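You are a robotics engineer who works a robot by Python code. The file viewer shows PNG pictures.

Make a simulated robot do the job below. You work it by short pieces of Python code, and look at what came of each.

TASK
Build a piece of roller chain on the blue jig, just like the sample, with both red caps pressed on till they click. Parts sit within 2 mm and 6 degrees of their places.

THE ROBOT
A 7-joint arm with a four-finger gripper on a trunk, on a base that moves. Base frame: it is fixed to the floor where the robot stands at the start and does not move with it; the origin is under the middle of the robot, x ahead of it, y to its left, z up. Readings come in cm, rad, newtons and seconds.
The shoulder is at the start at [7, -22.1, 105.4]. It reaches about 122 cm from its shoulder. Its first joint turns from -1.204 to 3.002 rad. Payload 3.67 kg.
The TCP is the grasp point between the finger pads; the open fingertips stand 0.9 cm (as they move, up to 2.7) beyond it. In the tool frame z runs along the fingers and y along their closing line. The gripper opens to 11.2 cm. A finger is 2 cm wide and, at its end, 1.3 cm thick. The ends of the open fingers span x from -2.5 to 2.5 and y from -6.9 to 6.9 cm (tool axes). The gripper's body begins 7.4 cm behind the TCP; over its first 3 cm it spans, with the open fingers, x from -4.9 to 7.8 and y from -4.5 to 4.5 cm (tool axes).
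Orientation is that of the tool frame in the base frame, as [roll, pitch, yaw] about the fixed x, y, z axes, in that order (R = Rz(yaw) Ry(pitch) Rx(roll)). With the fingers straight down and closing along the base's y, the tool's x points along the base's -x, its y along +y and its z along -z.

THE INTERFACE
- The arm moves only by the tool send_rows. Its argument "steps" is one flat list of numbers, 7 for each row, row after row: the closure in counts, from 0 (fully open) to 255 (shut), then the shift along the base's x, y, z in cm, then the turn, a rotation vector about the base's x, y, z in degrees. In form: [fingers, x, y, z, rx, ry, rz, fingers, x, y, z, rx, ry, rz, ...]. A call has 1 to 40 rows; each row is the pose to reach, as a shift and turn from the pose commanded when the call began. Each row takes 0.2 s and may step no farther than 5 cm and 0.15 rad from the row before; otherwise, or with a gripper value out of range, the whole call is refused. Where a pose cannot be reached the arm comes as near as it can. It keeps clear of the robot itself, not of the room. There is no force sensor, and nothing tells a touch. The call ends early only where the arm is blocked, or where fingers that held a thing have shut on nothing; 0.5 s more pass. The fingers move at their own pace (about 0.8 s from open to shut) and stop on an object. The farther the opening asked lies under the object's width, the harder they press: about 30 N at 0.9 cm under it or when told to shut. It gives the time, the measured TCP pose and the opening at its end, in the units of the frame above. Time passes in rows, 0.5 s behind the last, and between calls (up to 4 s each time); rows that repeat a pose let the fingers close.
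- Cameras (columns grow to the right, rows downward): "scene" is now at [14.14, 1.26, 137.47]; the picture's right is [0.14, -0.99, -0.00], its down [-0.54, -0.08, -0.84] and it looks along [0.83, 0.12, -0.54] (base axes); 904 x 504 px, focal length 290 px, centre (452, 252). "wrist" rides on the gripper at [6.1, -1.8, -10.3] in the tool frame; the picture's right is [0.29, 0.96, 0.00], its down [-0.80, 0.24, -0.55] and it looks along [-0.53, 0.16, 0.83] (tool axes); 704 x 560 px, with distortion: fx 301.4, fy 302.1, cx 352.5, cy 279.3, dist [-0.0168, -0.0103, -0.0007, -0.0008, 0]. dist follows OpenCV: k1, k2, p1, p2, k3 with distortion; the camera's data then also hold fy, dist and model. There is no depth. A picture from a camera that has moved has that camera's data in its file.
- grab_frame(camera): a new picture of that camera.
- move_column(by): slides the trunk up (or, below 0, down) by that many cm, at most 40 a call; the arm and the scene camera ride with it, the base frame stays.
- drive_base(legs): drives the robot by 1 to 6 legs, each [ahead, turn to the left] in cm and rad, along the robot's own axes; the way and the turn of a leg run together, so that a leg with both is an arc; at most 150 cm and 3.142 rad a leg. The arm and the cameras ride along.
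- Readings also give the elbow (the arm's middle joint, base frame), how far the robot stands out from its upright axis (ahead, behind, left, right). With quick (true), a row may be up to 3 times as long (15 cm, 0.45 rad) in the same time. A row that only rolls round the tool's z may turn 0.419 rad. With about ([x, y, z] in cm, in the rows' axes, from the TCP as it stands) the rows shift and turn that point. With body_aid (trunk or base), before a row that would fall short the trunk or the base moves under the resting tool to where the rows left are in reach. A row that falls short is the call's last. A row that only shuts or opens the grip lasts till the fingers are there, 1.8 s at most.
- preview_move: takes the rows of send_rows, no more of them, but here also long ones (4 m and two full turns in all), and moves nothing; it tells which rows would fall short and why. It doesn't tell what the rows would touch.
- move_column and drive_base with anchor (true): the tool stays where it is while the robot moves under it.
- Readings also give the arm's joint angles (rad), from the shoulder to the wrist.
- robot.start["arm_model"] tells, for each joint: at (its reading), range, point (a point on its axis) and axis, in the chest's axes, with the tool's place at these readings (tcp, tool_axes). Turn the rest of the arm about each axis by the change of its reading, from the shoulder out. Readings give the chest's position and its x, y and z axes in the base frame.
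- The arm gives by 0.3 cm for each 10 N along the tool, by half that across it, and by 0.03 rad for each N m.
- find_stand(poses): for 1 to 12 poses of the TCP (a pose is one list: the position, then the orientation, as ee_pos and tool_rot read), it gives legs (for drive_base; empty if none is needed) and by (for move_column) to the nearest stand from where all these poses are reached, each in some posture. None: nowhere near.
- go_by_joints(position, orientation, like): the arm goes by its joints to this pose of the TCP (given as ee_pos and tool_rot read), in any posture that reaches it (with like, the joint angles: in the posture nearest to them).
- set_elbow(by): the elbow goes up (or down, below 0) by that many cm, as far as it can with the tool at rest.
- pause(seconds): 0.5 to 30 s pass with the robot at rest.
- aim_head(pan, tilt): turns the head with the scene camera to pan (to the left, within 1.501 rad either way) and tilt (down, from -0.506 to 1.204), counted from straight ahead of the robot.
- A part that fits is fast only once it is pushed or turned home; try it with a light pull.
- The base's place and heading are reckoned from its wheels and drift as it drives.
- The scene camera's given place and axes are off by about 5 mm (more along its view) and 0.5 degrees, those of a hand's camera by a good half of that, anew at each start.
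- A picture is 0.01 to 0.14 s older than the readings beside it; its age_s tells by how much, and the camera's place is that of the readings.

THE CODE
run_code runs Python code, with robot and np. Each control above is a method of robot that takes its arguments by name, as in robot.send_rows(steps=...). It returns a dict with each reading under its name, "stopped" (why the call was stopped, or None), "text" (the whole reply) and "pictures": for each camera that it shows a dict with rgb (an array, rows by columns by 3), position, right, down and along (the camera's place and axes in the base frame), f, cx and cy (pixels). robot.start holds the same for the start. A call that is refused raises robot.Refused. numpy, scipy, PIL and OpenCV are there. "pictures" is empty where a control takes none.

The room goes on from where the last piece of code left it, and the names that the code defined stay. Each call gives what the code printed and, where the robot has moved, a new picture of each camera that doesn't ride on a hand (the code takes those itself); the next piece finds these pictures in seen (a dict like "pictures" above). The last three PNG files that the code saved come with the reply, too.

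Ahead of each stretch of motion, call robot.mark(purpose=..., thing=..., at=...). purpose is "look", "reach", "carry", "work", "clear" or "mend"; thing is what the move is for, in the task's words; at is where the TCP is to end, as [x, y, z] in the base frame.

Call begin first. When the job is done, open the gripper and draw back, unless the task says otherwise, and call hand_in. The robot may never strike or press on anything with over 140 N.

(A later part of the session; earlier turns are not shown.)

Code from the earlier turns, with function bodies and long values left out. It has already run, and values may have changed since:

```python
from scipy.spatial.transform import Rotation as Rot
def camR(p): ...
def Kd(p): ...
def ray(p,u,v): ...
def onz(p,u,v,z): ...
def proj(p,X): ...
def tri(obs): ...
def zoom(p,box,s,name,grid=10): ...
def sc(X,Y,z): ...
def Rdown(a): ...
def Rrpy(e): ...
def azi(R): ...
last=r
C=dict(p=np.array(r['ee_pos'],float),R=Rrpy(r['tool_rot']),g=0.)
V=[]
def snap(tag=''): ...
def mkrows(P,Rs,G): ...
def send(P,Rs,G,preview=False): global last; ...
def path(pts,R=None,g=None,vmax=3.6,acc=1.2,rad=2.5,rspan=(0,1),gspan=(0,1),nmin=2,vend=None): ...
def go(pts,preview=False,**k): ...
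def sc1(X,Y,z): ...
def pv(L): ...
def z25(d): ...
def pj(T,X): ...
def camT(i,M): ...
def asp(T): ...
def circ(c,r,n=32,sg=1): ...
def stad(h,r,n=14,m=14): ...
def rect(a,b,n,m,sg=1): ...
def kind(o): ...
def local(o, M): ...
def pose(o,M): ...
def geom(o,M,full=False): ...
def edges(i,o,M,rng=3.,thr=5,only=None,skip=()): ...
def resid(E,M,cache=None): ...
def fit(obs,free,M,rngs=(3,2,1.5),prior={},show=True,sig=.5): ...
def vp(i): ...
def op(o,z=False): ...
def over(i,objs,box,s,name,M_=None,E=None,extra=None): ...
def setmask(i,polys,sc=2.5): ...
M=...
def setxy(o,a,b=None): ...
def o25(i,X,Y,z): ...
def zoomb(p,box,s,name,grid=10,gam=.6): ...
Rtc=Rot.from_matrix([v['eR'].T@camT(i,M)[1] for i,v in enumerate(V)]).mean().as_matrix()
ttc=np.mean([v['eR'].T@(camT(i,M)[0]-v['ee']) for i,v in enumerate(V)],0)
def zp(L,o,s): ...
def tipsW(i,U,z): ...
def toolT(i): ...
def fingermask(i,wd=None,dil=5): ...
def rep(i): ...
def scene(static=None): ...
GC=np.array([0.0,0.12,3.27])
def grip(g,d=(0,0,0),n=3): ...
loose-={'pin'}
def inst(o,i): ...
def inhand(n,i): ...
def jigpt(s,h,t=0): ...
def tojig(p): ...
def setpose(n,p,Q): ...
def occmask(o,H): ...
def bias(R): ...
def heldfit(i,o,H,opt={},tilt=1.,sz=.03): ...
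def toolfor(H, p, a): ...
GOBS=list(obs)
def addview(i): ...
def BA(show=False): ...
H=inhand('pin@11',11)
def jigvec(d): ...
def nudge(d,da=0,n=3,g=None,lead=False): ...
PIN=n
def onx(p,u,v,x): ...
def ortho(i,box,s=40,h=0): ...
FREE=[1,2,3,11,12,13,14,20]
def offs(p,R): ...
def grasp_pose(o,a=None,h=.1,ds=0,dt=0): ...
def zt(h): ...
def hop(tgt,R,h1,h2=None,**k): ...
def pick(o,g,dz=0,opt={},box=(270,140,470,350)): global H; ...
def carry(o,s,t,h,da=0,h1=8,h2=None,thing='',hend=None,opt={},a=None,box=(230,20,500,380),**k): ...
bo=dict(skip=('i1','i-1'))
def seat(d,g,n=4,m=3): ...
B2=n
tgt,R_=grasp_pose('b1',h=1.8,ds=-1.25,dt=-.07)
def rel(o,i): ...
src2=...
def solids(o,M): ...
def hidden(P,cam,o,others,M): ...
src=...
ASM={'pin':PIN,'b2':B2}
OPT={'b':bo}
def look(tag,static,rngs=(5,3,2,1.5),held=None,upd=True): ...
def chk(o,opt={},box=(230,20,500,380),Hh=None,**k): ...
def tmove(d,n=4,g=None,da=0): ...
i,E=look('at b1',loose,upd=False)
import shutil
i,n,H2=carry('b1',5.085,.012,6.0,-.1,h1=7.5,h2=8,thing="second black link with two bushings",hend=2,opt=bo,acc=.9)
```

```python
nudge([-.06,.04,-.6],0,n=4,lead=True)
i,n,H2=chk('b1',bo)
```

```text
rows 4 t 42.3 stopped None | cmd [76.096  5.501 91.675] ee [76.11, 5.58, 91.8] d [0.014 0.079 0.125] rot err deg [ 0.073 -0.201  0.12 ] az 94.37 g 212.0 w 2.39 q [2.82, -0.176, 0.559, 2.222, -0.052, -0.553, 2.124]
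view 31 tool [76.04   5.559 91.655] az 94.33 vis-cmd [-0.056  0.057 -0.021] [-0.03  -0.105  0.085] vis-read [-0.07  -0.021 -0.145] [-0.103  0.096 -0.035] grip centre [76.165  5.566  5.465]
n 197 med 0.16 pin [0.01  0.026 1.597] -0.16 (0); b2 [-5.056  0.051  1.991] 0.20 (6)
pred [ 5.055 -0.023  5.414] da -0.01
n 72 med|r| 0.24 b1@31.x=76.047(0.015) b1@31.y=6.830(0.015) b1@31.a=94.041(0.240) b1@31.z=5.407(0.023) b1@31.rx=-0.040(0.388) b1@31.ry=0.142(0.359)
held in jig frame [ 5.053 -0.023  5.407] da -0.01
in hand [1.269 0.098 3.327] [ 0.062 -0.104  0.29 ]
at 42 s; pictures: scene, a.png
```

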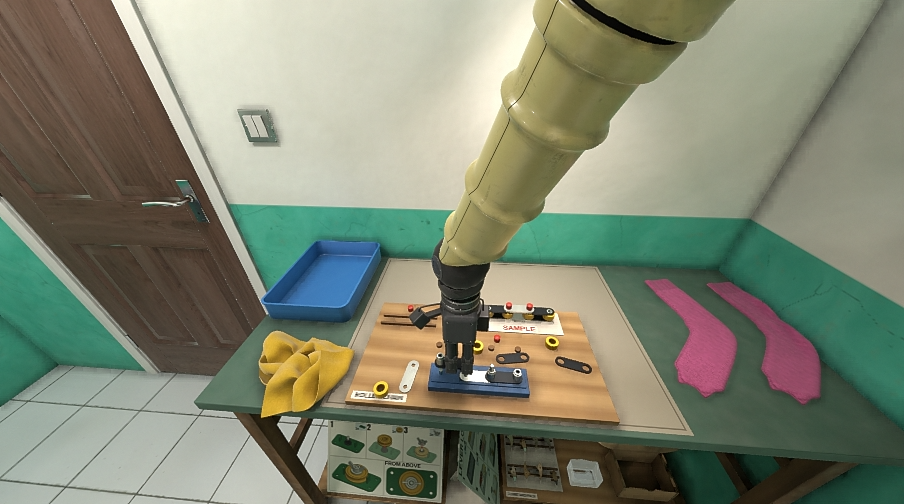

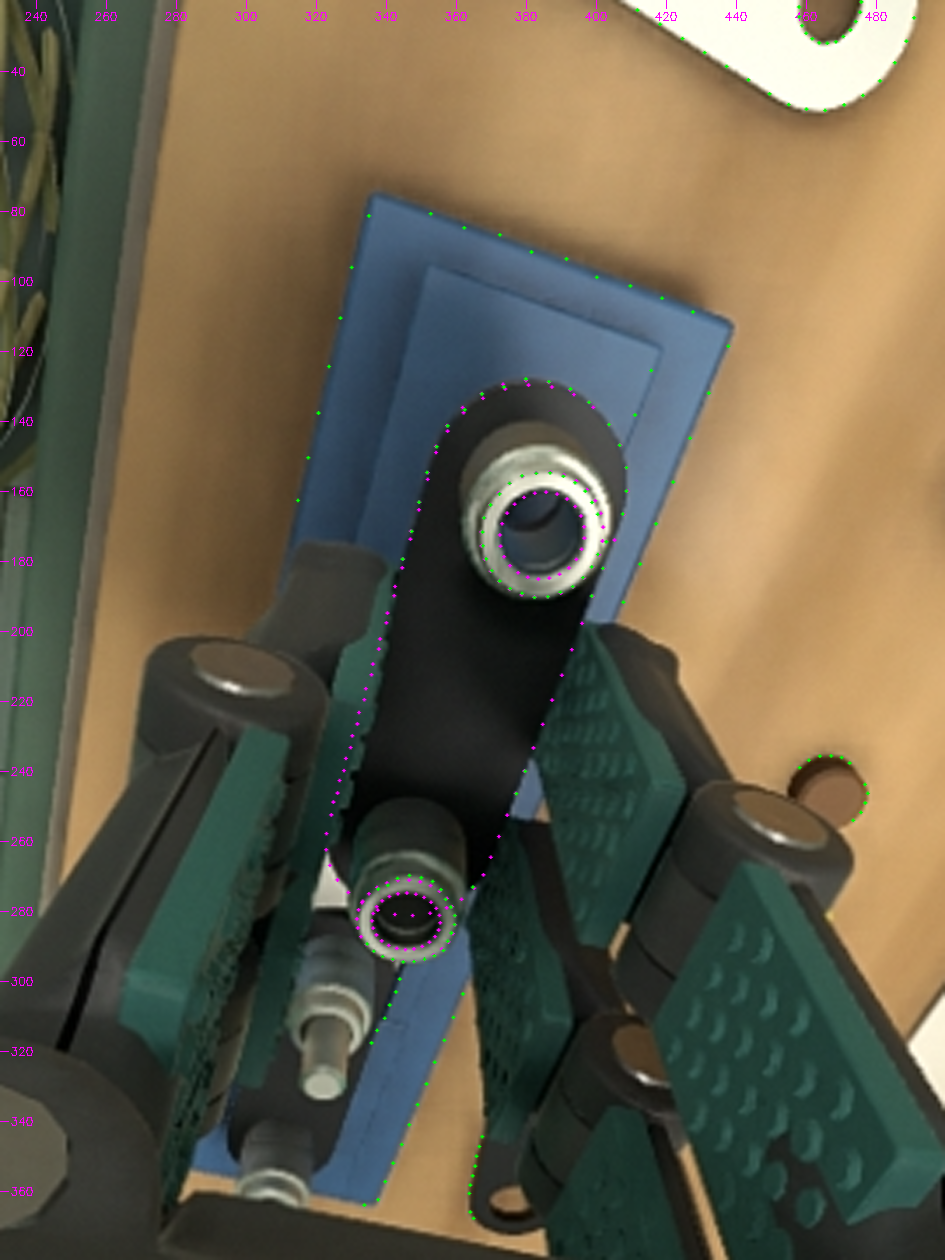

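```python
FREE.append(i)
nudge([.03,.015,-2.35],0,n=6,lead=True)
i,n,H2=chk('b1',bo)
ok=M[n+'.z']<3.2 and abs(M[n+'.ry'])<1
print(ok)
if ok:
    FREE.append(i)
    e=tojig(pose(n,M)[0])
    nudge([.5*(5.08-e[0]),-.5*e[1],2.0-e[2]],0,n=4)
    robot.mark(purpose="clear",thing="second black link with two bushings",at=list(C['p']))
    grip(180)
    i,n,H2=chk('b1',bo,tilt=3,sz=.2)
```

```text
rows 6 t 43.7 stopped None | cmd [76.079  5.53  89.325] ee [76.22, 5.5, 89.4] d [ 0.141 -0.03   0.075] rot err deg [ 0.073 -0.201  0.12 ] az 94.37 g 212.0 w 2.39 q [2.786, -0.201, 0.548, 2.229, -0.047, -0.504, 2.121]
view 32 tool [76.067  5.518 89.317] az 94.34 vis-cmd [-0.012 -0.012 -0.009] [ 0.038 -0.052  0.094] vis-read [-0.153  0.018 -0.083] [-0.034  0.149 -0.026] grip centre [76.189  5.529  3.127]
n 176 med 0.17 pin [0.01  0.026 1.597] -0.17 (4); b2 [-5.061  0.052  1.991] 0.22 (10)
pred [ 5.017 -0.044  3.077] da -0.01
n 64 med|r| 0.26 b1@32.x=76.065(0.015) b1@32.y=6.807(0.016) b1@32.a=94.069(0.253) b1@32.z=3.068(0.026) b1@32.rx=0.080(0.396) b1@32.ry=-0.164(0.398)
held in jig frame [ 5.029 -0.039  3.068] da 0.02
in hand [1.284 0.093 3.33 ] [0.135 0.13  0.272]
True
rows 4 t 45.1 stopped None | cmd [76.057  5.554 88.258] ee [76.17, 5.69, 88.23] d [ 0.113  0.136 -0.028] rot err deg [-0.103 -0.157  0.178] az 94.42 g 212.0 w 2.39 q [2.765, -0.209, 0.548, 2.232, -0.065, -0.48, 2.138]
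rows 3 t 46.0 stopped None | cmd [76.057  5.554 88.258] ee [76.18, 5.66, 88.21] d [ 0.123  0.106 -0.048] rot err deg [-0.103 -0.157  0.178] az 94.42 g 180.0 w 3.28 q [2.763, -0.209, 0.546, 2.231, -0.065, -0.482, 2.138]
view 33 tool [76.017  5.593 88.209] az 94.34 vis-cmd [-0.04   0.039 -0.049] [-0.166 -0.105  0.097] vis-read [-0.163 -0.067 -0.001] [-0.063  0.052 -0.081] grip centre [76.143  5.593  2.019]
n 192 med 0.18 pin [-0.004  0.014  1.597] -0.35 (18); b2 [-5.063  0.052  1.991] 0.22 (10)
pred [ 5.084 -0.002  1.965] da -0.00
n 66 med|r| 0.16 b1@33.x=76.021(0.016) b1@33.y=6.891(0.017) b1@33.a=94.455(0.240) b1@33.z=1.886(0.044) b1@33.rx=0.421(0.412) b1@33.ry=-0.490(0.399)
held in jig frame [ 5.116 -0.001  1.886] da 0.40
in hand [1.304 0.097 3.399] [ 0.513  0.663 -0.112]
at 46 s; pictures: scene, a.png
```

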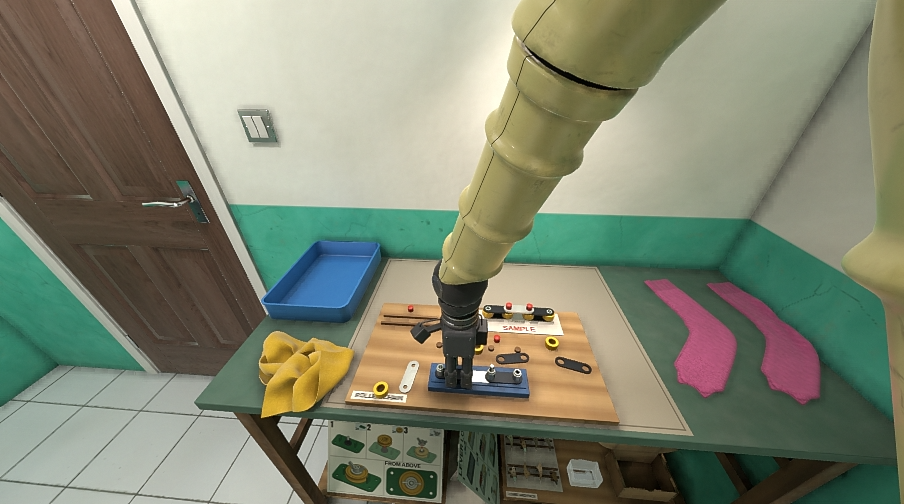

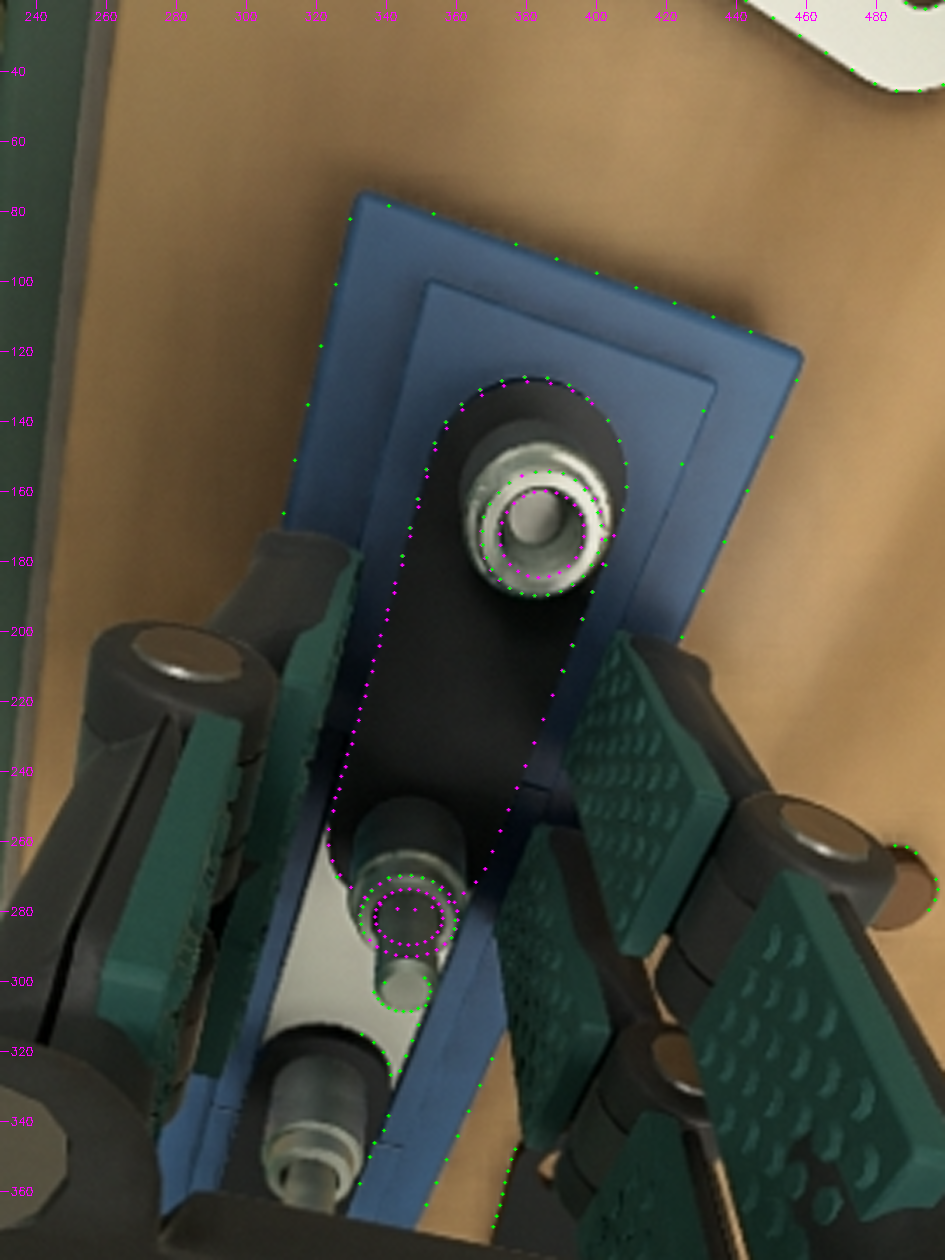

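```python
def placed(o,n,z,opt={}):
    i=int(n.split('@')[1])
    for k in('.rx','.ry'): M.pop(n+k,None)
    M[n+'.z']=z; fit([(i,n,opt)],op(n),M); ASM[o]=n; print(o,tojig(pose(n,M)[0]),M[n+'.a']-M['jig.a'])
placed('b1',n,1.96,bo); M[ASM['b2']+'.z']=1.97
def reach(o,thing,g,h1=8,h2=5,**k):
    tgt,R_=grasp_pose(o,**k)
    robot.mark(purpose="reach",thing=thing,at=list(tgt))
    hop(tgt,R_,h1,h2,g=g)
    i,E=look('at '+o,loose,upd=False); FREE.append(i); rel(o,i)
    over(i,[],(0,0,704,400),2,'b.png',E=E); return i
i=reach('r1',"yellow roller",168,a=94,h=.5)
```

```text
n 67 med|r| 0.33 b1@33.x=76.023(0.010) b1@33.y=6.886(0.009) b1@33.a=94.513(0.237)
b1 [ 5.11  -0.003  1.96 ] 0.4606070896234655
every row is in reach
rows 11 t 49.1 stopped None | cmd [71.338 20.697 86.718] ee [71.41, 20.86, 86.76] d [0.072 0.163 0.042] rot err deg [-0.186  0.194 -0.093] az 93.91 g 168.0 w 3.6 q [2.595, -0.236, 0.876, 2.079, -0.501, -0.599, 2.8]
view 34 tool [71.256 20.778 86.614] az 93.87 vis-cmd [-0.083  0.08  -0.104] [-0.212  0.209 -0.127] vis-read [-0.154 -0.082 -0.146] [-0.026  0.015 -0.035] grip centre [71.364 20.774  0.423]
n 136 med 0.14 pin [-0.004  0.014  1.597] -0.35 (0); b2 [-5.063  0.052  1.97 ] 0.22 (0); b1 [ 5.11  -0.003  1.96 ] 0.46 (0)
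r1 rel. to tips [-0.033  0.005  0.423] da -93.87
at 49 s; pictures: scene, b.png
```

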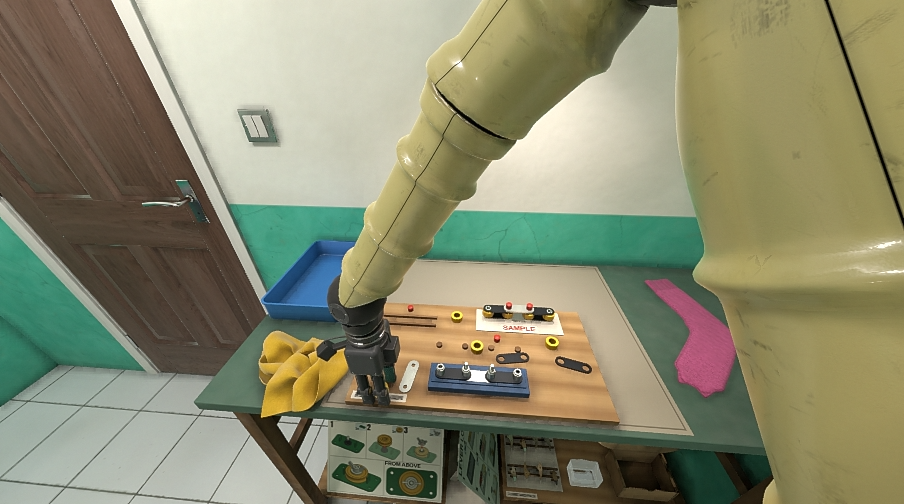

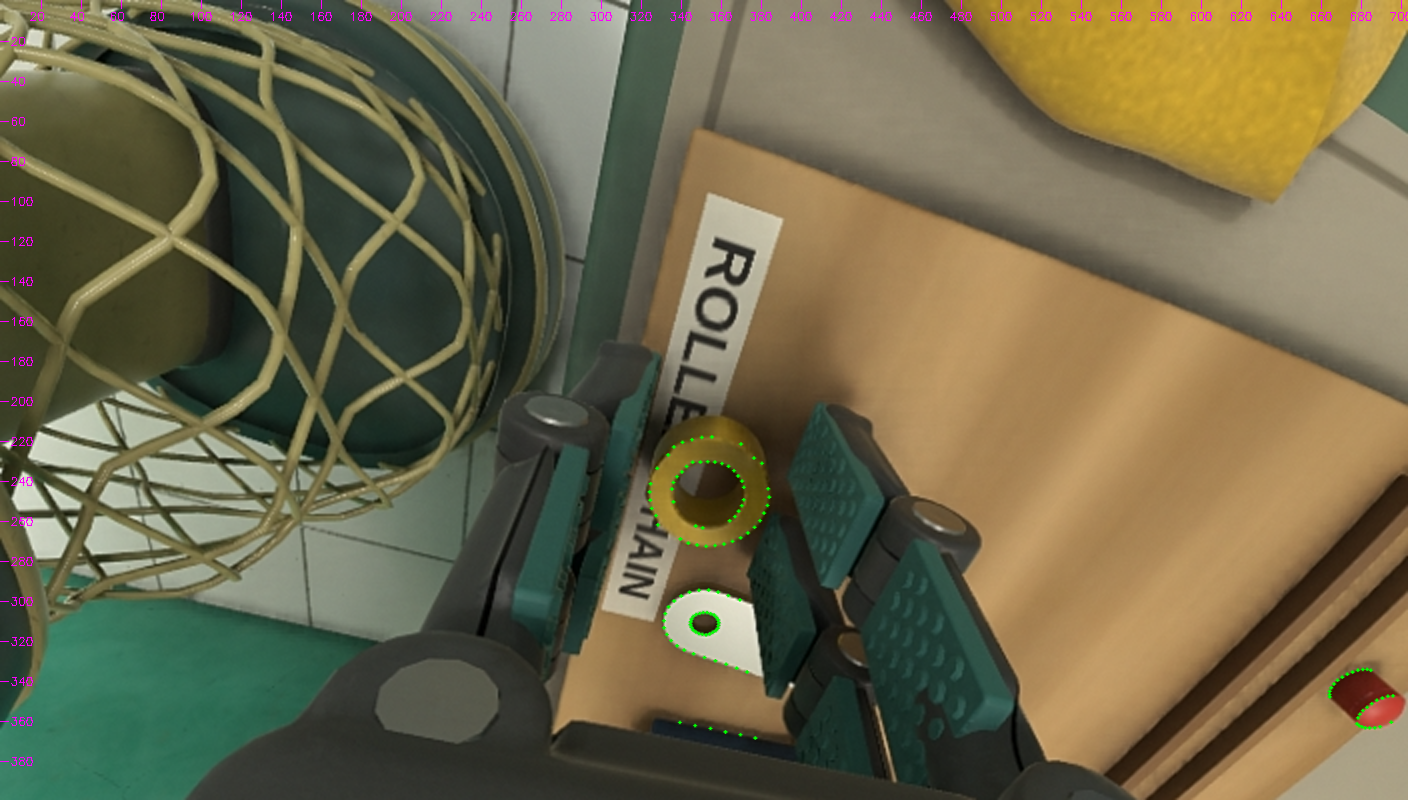

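```python
def axis_of(o,sg):
    t,R=pose(ASM[o],M); return tojig(t+R@[sg*M['pitch']/2,0,0])
i,n=pick('r1',208,0,box=(290,180,430,310))
shutil.copy('a.png','b.png')
assert 2.4<last['gripper_width']<2.9
e=axis_of('b1',1); print(e)
i,n,H2=carry('r1',e[0],e[1],4.45,0,h1=6,h2=7.5,thing="yellow roller",hend=2.4,acc=.9)
print(axis_of('b1',1))
```

```text
rows 3 t 50.4 stopped None | cmd [71.338 20.697 86.718] ee [71.29, 20.84, 86.7] d [-0.048  0.143 -0.018] rot err deg [-0.178  0.079 -0.092] az 93.91 g 208.0 w 2.63 q [2.599, -0.236, 0.876, 2.079, -0.499, -0.599, 2.798]
view 35 tool [71.19  20.73  86.653] az 93.91 vis-cmd [-0.149  0.033 -0.065] [-0.27   0.137 -0.092] vis-read [-0.1   -0.11  -0.047] [-0.092  0.058 -0.   ] grip centre [71.302 20.723  0.463]
n 73 med 0.12 pin [-0.004  0.014  1.597] -0.35 (0); b2 [-5.063  0.052  1.97 ] 0.22 (0); b1 [ 5.11  -0.003  1.96 ] 0.46 (0)
n 46 med|r| 0.39 r1@35.x=71.284(0.013) r1@35.y=20.744(0.013)
in hand [0.025 0.105 3.733] [-0.155  0.26  -0.   ]
[7.648 0.017 1.96 ]
every row is in reach
rows 10 t 52.7 stopped None | cmd [75.809  9.345 91.133] ee [75.95, 9.26, 91.14] d [ 0.141 -0.085  0.007] rot err deg [-0.121  0.083 -0.144] az 93.91 g 208.0 w 2.63 q [2.628, -0.007, 0.759, 2.175, -0.578, -0.66, 2.676]
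view 36 tool [75.778  9.333 91.096] az 93.89 vis-cmd [-0.031 -0.012 -0.036] [-0.136  0.166 -0.16 ] vis-read [-0.172  0.073 -0.044] [-0.015  0.083 -0.016] grip centre [75.888  9.333  4.906]
n 259 med 0.14 pin [-0.004  0.017  1.597] -0.38 (8); b2 [-5.063  0.052  1.97 ] 0.22 (0); b1 [5.103 0.006 1.96 ] 0.43 (18)
pred [ 7.585 -0.024  4.443] da -0.16
n 35 med|r| 0.24 r1@36.x=75.882(0.029) r1@36.y=9.345(0.028) r1@36.z=4.446(0.029) r1@36.rx=0.031(0.965) r1@36.ry=0.153(0.838)
held in jig frame [ 7.573 -0.036  4.446] da -0.16
in hand [0.013 0.116 3.729] [-0.144 -0.029  0.   ]
[7.641 0.025 1.96 ]
at 53 s; pictures: scene, b.png, a.png
```

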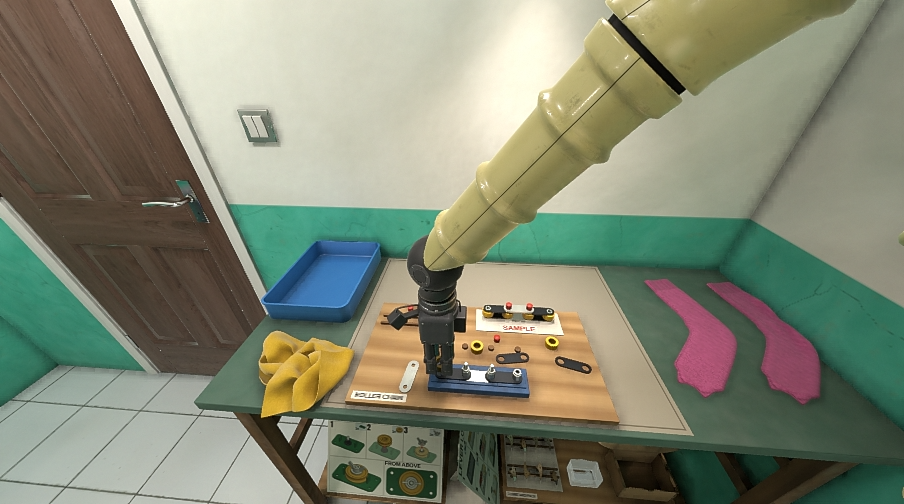

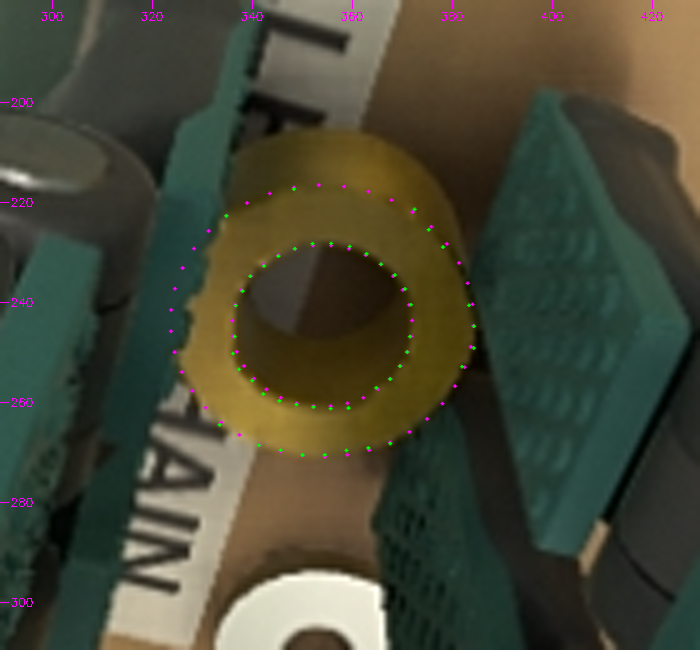

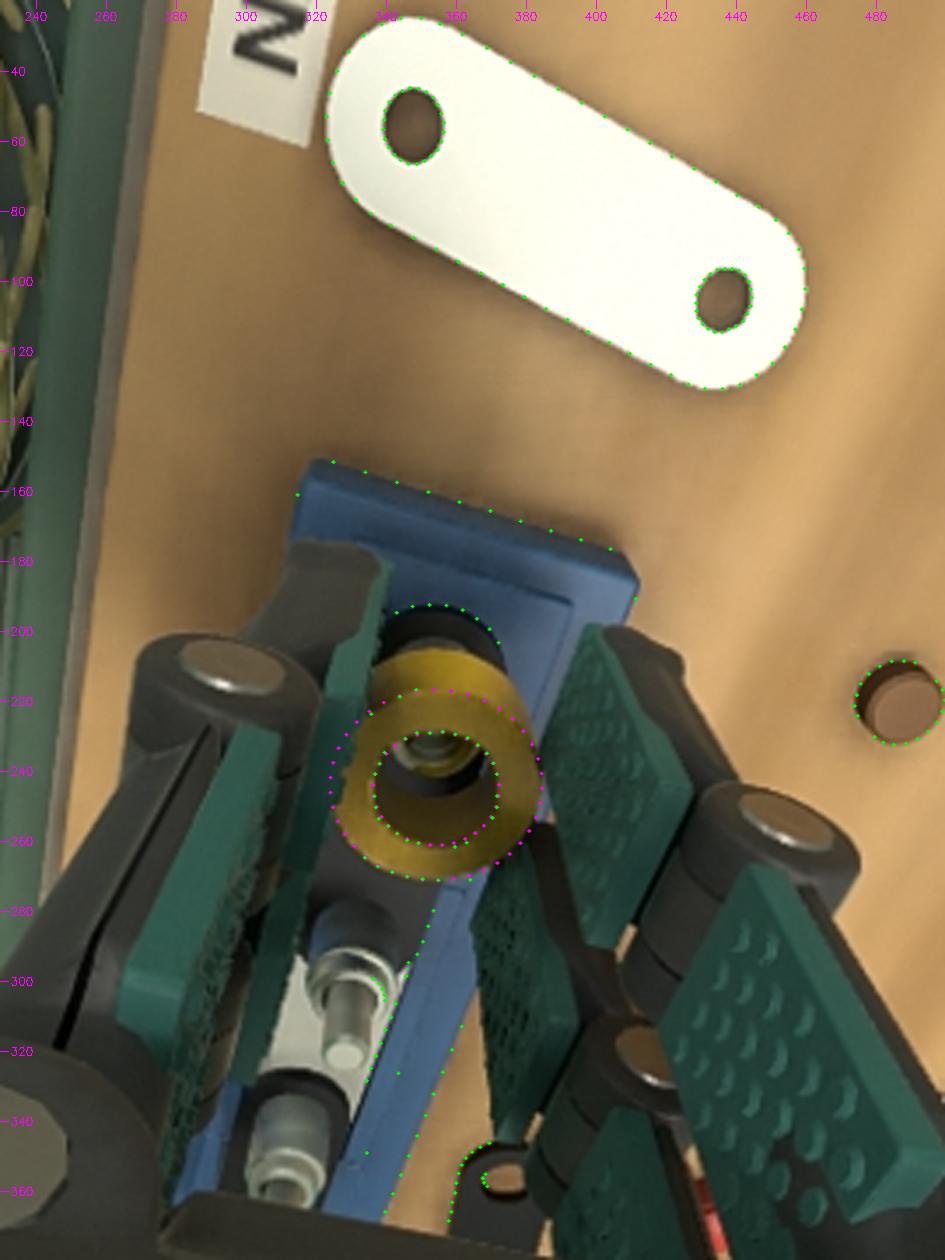

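```python
nudge([.052,.05,-.9],0,n=5,lead=True)
i,n,H2=chk('r1')
```

```text
rows 5 t 54.0 stopped None | cmd [75.755  9.393 90.233] ee [75.61, 9.42, 90.36] d [-0.145  0.027  0.127] rot err deg [-0.055 -0.038 -0.201] az 93.85 g 208.0 w 2.63 q [2.621, -0.023, 0.752, 2.178, -0.579, -0.639, 2.679]
view 37 tool [75.663  9.438 90.228] az 93.90 vis-cmd [-0.093  0.045 -0.005] [-0.119  0.155 -0.149] vis-read [ 0.053  0.018 -0.132] [-0.064  0.193  0.052] grip centre [75.774  9.439  4.038]
n 246 med 0.12 pin [-0.004  0.019  1.597] -0.40 (7); b2 [-5.063  0.052  1.97 ] 0.22 (0); b1 [5.103 0.012 1.96 ] 0.42 (15)
pred [7.699 0.082 3.575] da -0.15
n 35 med|r| 0.31 r1@37.x=75.765(0.028) r1@37.y=9.449(0.028) r1@37.z=3.577(0.029) r1@37.rx=0.101(0.959) r1@37.ry=-0.052(0.892)
held in jig frame [7.685 0.074 3.577] da -0.15
in hand [0.011 0.113 3.731] [-0.062  0.16  -0.   ]
at 54 s; pictures: scene, a.png
```

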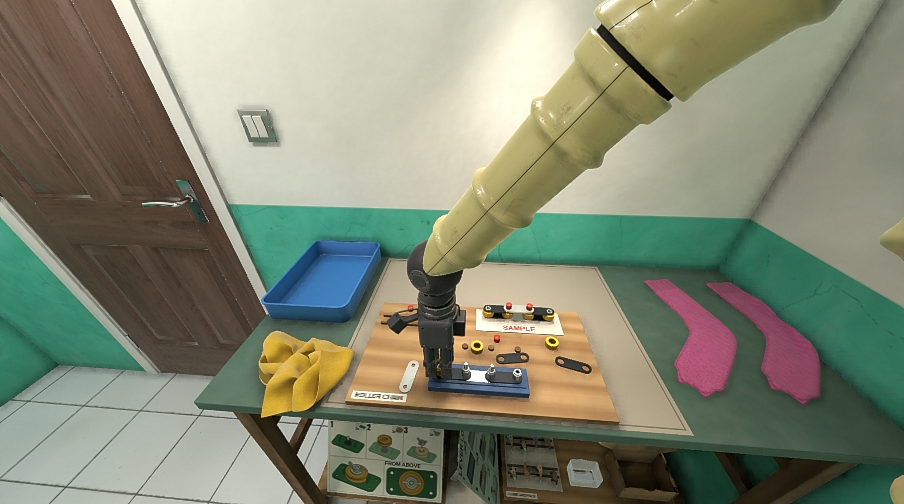

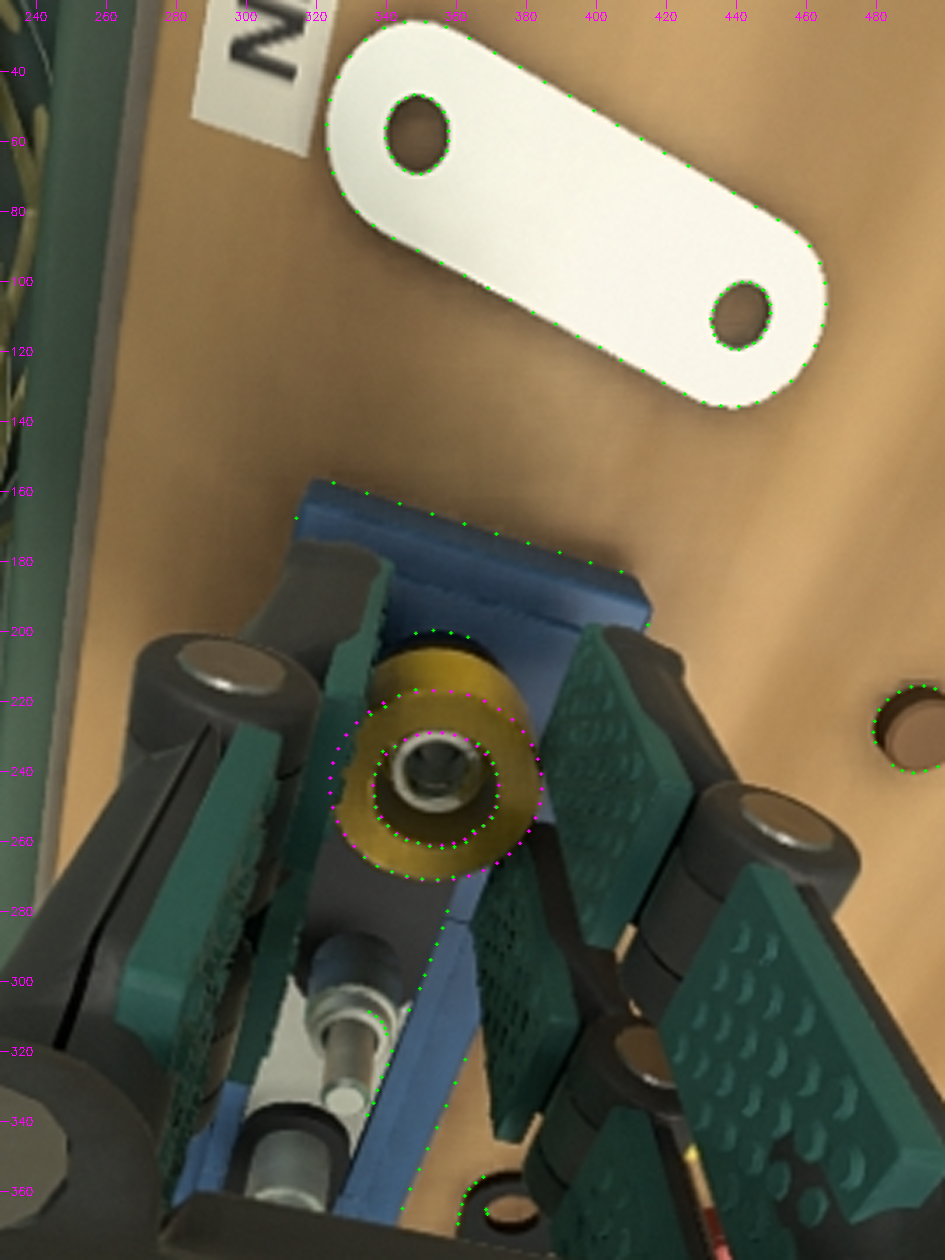

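```python
FREE.append(i)
nudge([-.04,-.04,-1.17],0,n=4)
robot.mark(purpose="clear",thing="yellow roller",at=list(C['p']))
grip(168)
i,n,H2=chk('r1',tilt=3,sz=.2)
```

```text
rows 4 t 55.1 stopped None | cmd [75.798  9.356 89.063] ee [75.87, 9.44, 89.19] d [0.072 0.084 0.127] rot err deg [-0.055 -0.038 -0.201] az 93.85 g 208.0 w 2.63 q [2.613, -0.038, 0.738, 2.182, -0.583, -0.614, 2.679]
rows 3 t 56.3 stopped None | cmd [75.798  9.356 89.063] ee [75.82, 9.43, 89.14] d [0.022 0.074 0.077] rot err deg [-0.063  0.087 -0.201] az 93.85 g 168.0 w 3.85 q [2.613, -0.04, 0.738, 2.182, -0.581, -0.613, 2.679]
view 38 tool [75.695  9.404 89.039] az 93.88 vis-cmd [-0.103  0.048 -0.024] [-0.151  0.158 -0.173] vis-read [-0.125 -0.026 -0.101] [-0.087  0.071  0.028] grip centre [75.805  9.403  2.848]
n 251 med 0.12 pin [-0.003  0.022  1.597] -0.44 (7); b2 [-5.063  0.052  1.97 ] 0.22 (0); b1 [5.098 0.014 1.96 ] 0.43 (17)
pred [7.66  0.053 2.385] da -0.17
n 49 med|r| 0.26 r1@38.x=75.838(0.049) r1@38.y=9.416(0.084) r1@38.z=2.427(0.111) r1@38.rx=-0.996(1.751) r1@38.ry=1.323(1.590)
held in jig frame [7.648 0.003 2.427] da -0.17
in hand [0.012 0.154 3.691] [-1.164 -1.184  0.003]
at 56 s; pictures: scene, a.png
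```

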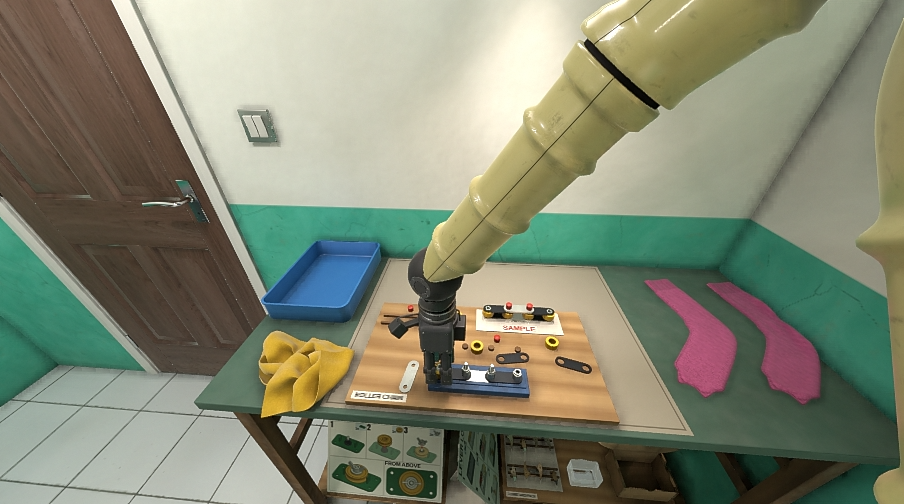

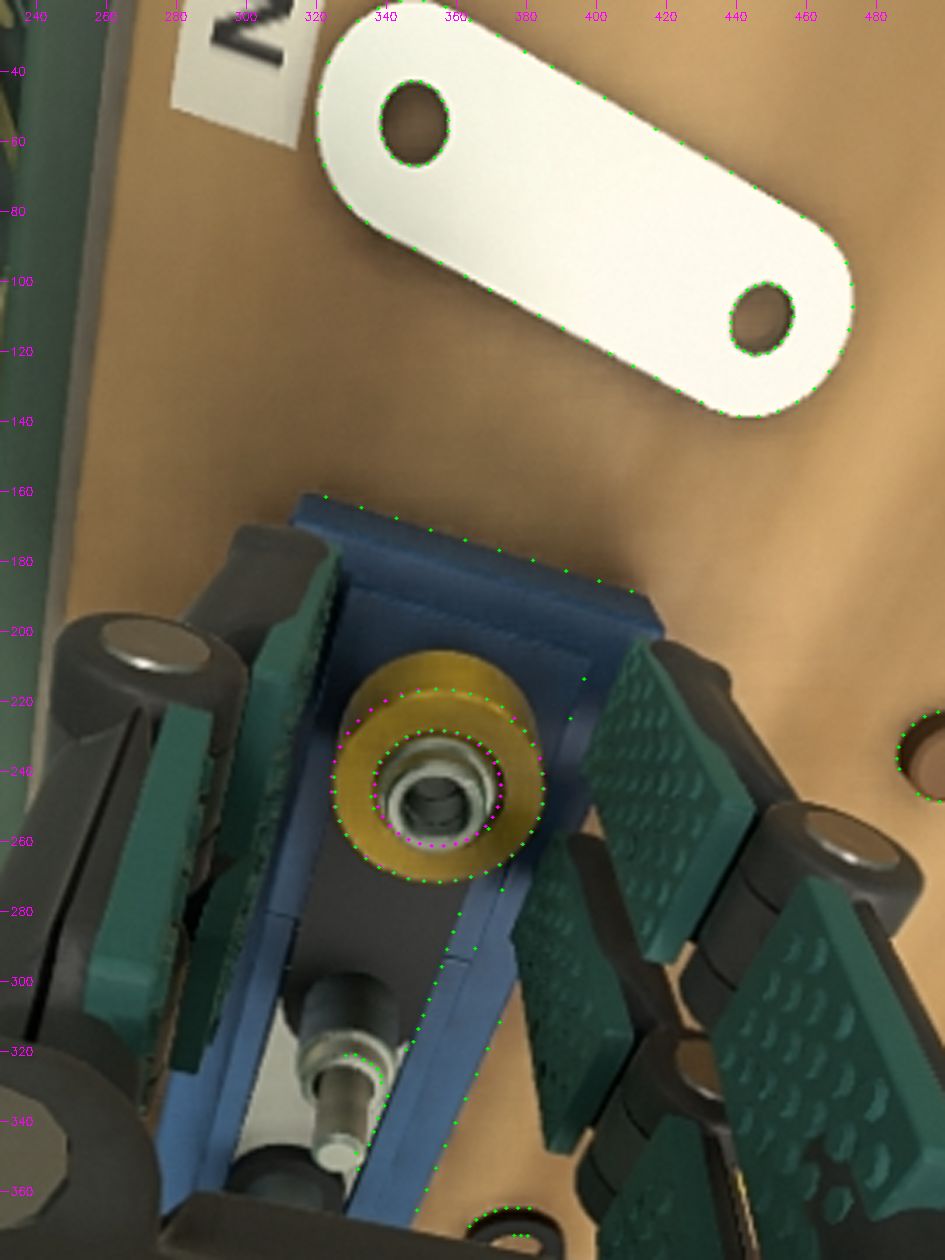

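```python
OPT['r']=dict(only=('o',))
placed('r1',n,2.36,OPT['r']); FREE.append(i)
i=reach('r2',"yellow roller",168,a=94,h=.5,h1=7.5,h2=4.5)
t,R=toolT(i); d=R.T@(pose('r2',M)[0]-t)-GC
assert np.abs(d[:2]).max()<.2 and .3<d[2]<.7
i,n=pick('r2',208,0,box=(290,180,430,310))
shutil.copy('a.png','c.png')
assert 2.4<last['gripper_width']<2.9
e=axis_of('b1',-1); print(e)
i,n,H2=carry('r2',e[0],e[1],4.45,0,h1=6,h2=9.5,thing="yellow roller",hend=2.4,acc=.9)
print(axis_of('b1',-1))
```

```text
n 37 med|r| 0.30 r1@38.x=75.848(0.014) r1@38.y=9.390(0.015)
r1 [ 7.621 -0.005  2.36 ] -0.17358916999921803
every row is in reach
rows 11 t 59.1 stopped None | cmd [93.046  8.425 86.72 ] ee [93.1, 8.53, 86.71] d [ 0.054  0.105 -0.01 ] rot err deg [-0.063  0.087 -0.15 ] az 93.85 g 168.0 w 3.85 q [2.386, 0.003, 0.644, 1.834, -0.637, -0.771, 2.492]
view 39 tool [92.928  8.471 86.629] az 93.91 vis-cmd [-0.118  0.046 -0.091] [-0.134  0.051 -0.091] vis-read [-0.172 -0.059 -0.081] [-0.071 -0.036  0.059] grip centre [93.045  8.472  0.439]
n 329 med 0.17 pin [-0.004  0.012  1.597] -0.44 (9); b2 [-5.063  0.069  1.97 ] 0.29 (27); b1 [5.098 0.014 1.96 ] 0.43 (0); r1 [ 7.621 -0.005  2.36 ] -0.17 (0)
r2 rel. to tips [-0.01   0.038  0.439] da -93.91
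rows 3 t 60.3 stopped None | cmd [93.046  8.425 86.72 ] ee [93.14, 8.61, 86.86] d [0.094 0.185 0.14 ] rot err deg [-0.063  0.087 -0.15 ] az 93.85 g 208.0 w 2.66 q [2.386, 0.005, 0.644, 1.834, -0.637, -0.773, 2.491]
view 40 tool [92.992  8.455 86.694] az 93.94 vis-cmd [-0.054  0.03  -0.026] [-0.147  0.027 -0.056] vis-read [-0.148 -0.155 -0.166] [-0.083 -0.06   0.094] grip centre [93.11   8.455  0.503]
n 263 med 0.16 pin [-0.004  0.015  1.597] -0.45 (9); b2 [-5.065  0.066  1.97 ] 0.27 (24); b1 [5.098 0.014 1.96 ] 0.43 (0); r1 [ 7.621 -0.005  2.36 ] -0.17 (0)
n 42 med|r| 0.26 r2@40.x=93.074(0.013) r2@40.y=8.458(0.012)
in hand [0.007 0.084 3.773] [-0.037  0.144 -0.   ]
[ 2.56  -0.005  1.96 ]
every row is in reach
rows 11 t 62.9 stopped None | cmd [76.214  4.296 91.173] ee [76.29, 4.33, 91.24] d [0.076 0.034 0.067] rot err deg [ 0.051  0.095 -0.202] az 93.85 g 208.0 w 2.66 q [2.646, 0.068, 0.696, 2.234, -0.62, -0.649, 2.639]
view 41 tool [76.185  4.247 91.142] az 93.92 vis-cmd [-0.029 -0.049 -0.03 ] [-0.065  0.082 -0.128] vis-read [-0.105 -0.083 -0.098] [-0.115 -0.013  0.074] grip centre [76.3    4.252  4.952]
n 186 med 0.14 pin [-0.004  0.016  1.597] -0.46 (2); b2 [-5.072  0.059  1.97 ] 0.26 (19); b1 [5.094 0.011 1.96 ] 0.39 (36); r1 [ 7.642 -0.006  2.36 ] -0.17 (30)
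pred [ 2.47  -0.057  4.449] da -0.13
n 38 med|r| 0.44 r2@41.x=76.288(0.030) r2@41.y=4.254(0.032) r2@41.z=4.455(0.029) r2@41.rx=-0.116(0.961) r2@41.ry=0.337(0.894)
held in jig frame [ 2.467 -0.081  4.455] da -0.13
in hand [0.004 0.109 3.768] [-0.202 -0.278  0.   ]
[ 2.555 -0.006  1.96 ]
at 63 s; pictures: scene, b.png, c.png, a.png
```

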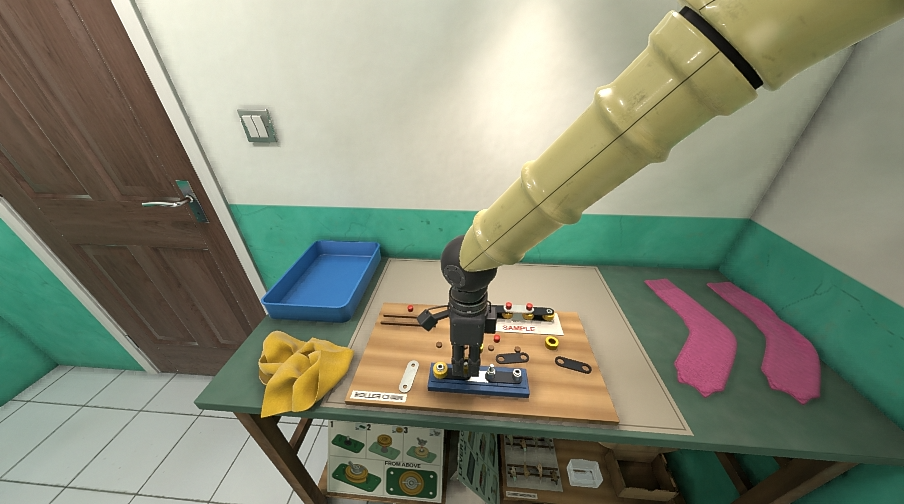

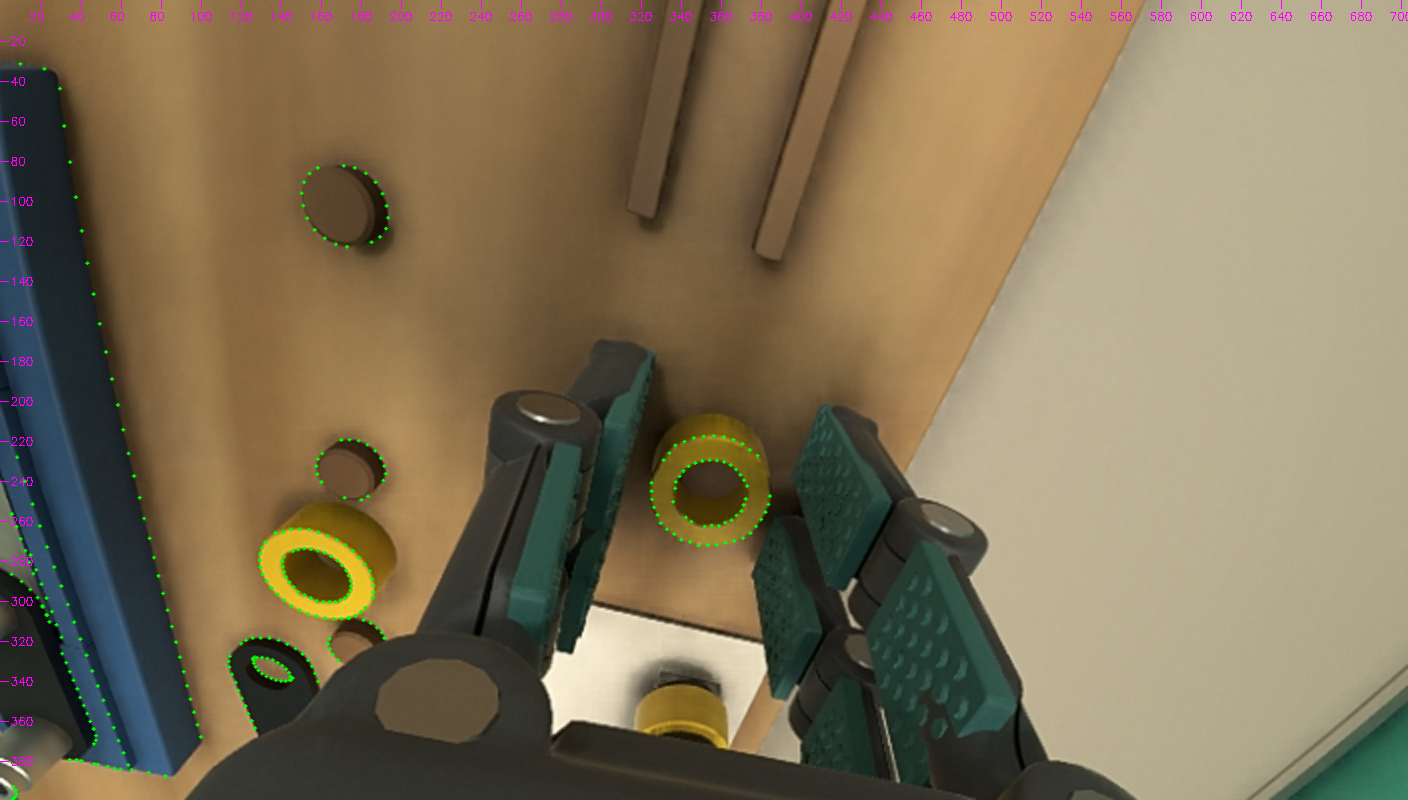

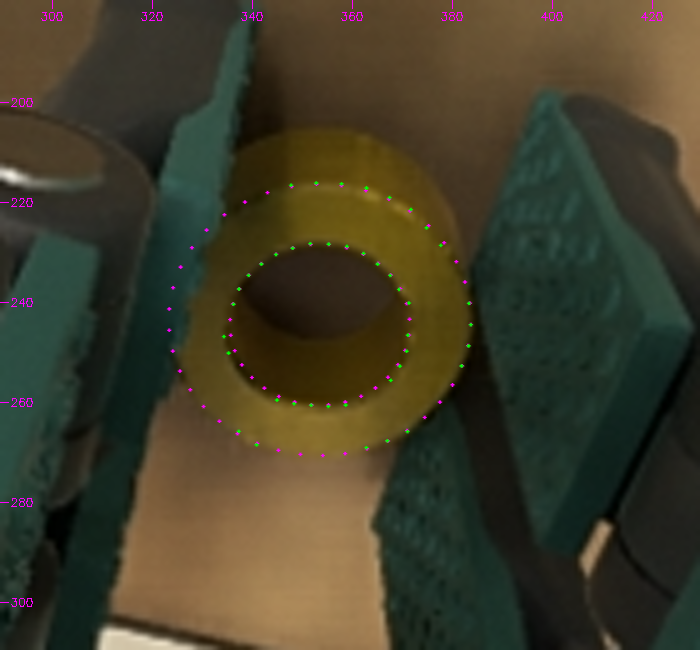

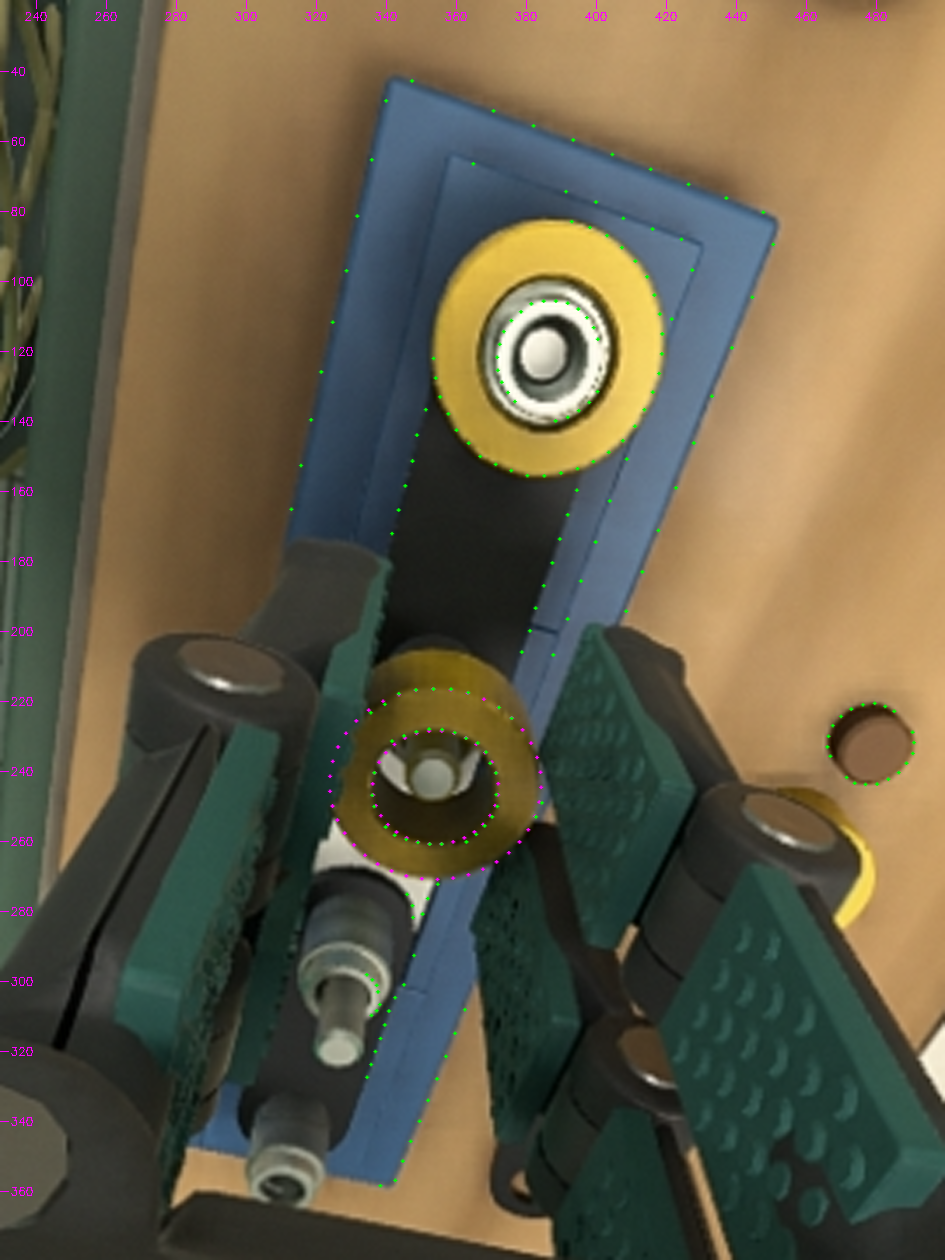

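```python
i,n,H2=chk('r2'); print(axis_of('b1',-1))
```

```text
view 42 tool [76.187  4.249 91.14 ] az 93.92 vis-cmd [-0.027 -0.046 -0.033] [-0.071  0.084 -0.13 ] vis-read [-0.103 -0.081 -0.1  ] [-0.122 -0.01   0.073] grip centre [76.302  4.253  4.95 ]
n 187 med 0.14 pin [-0.004  0.017  1.597] -0.46 (2); b2 [-5.076  0.055  1.97 ] 0.26 (19); b1 [5.096 0.011 1.96 ] 0.38 (36); r1 [ 7.648 -0.008  2.36 ] -0.17 (30)
pred [ 2.472 -0.059  4.447] da -0.13
n 38 med|r| 0.41 r2@42.x=76.287(0.030) r2@42.y=4.256(0.032) r2@42.z=4.452(0.029) r2@42.rx=-0.116(0.962) r2@42.ry=0.332(0.894)
held in jig frame [ 2.469 -0.081  4.452] da -0.13
in hand [0.004 0.106 3.768] [-0.205 -0.267  0.   ]
[ 2.557 -0.006  1.96 ]
at 63 s; pictures: a.png
```

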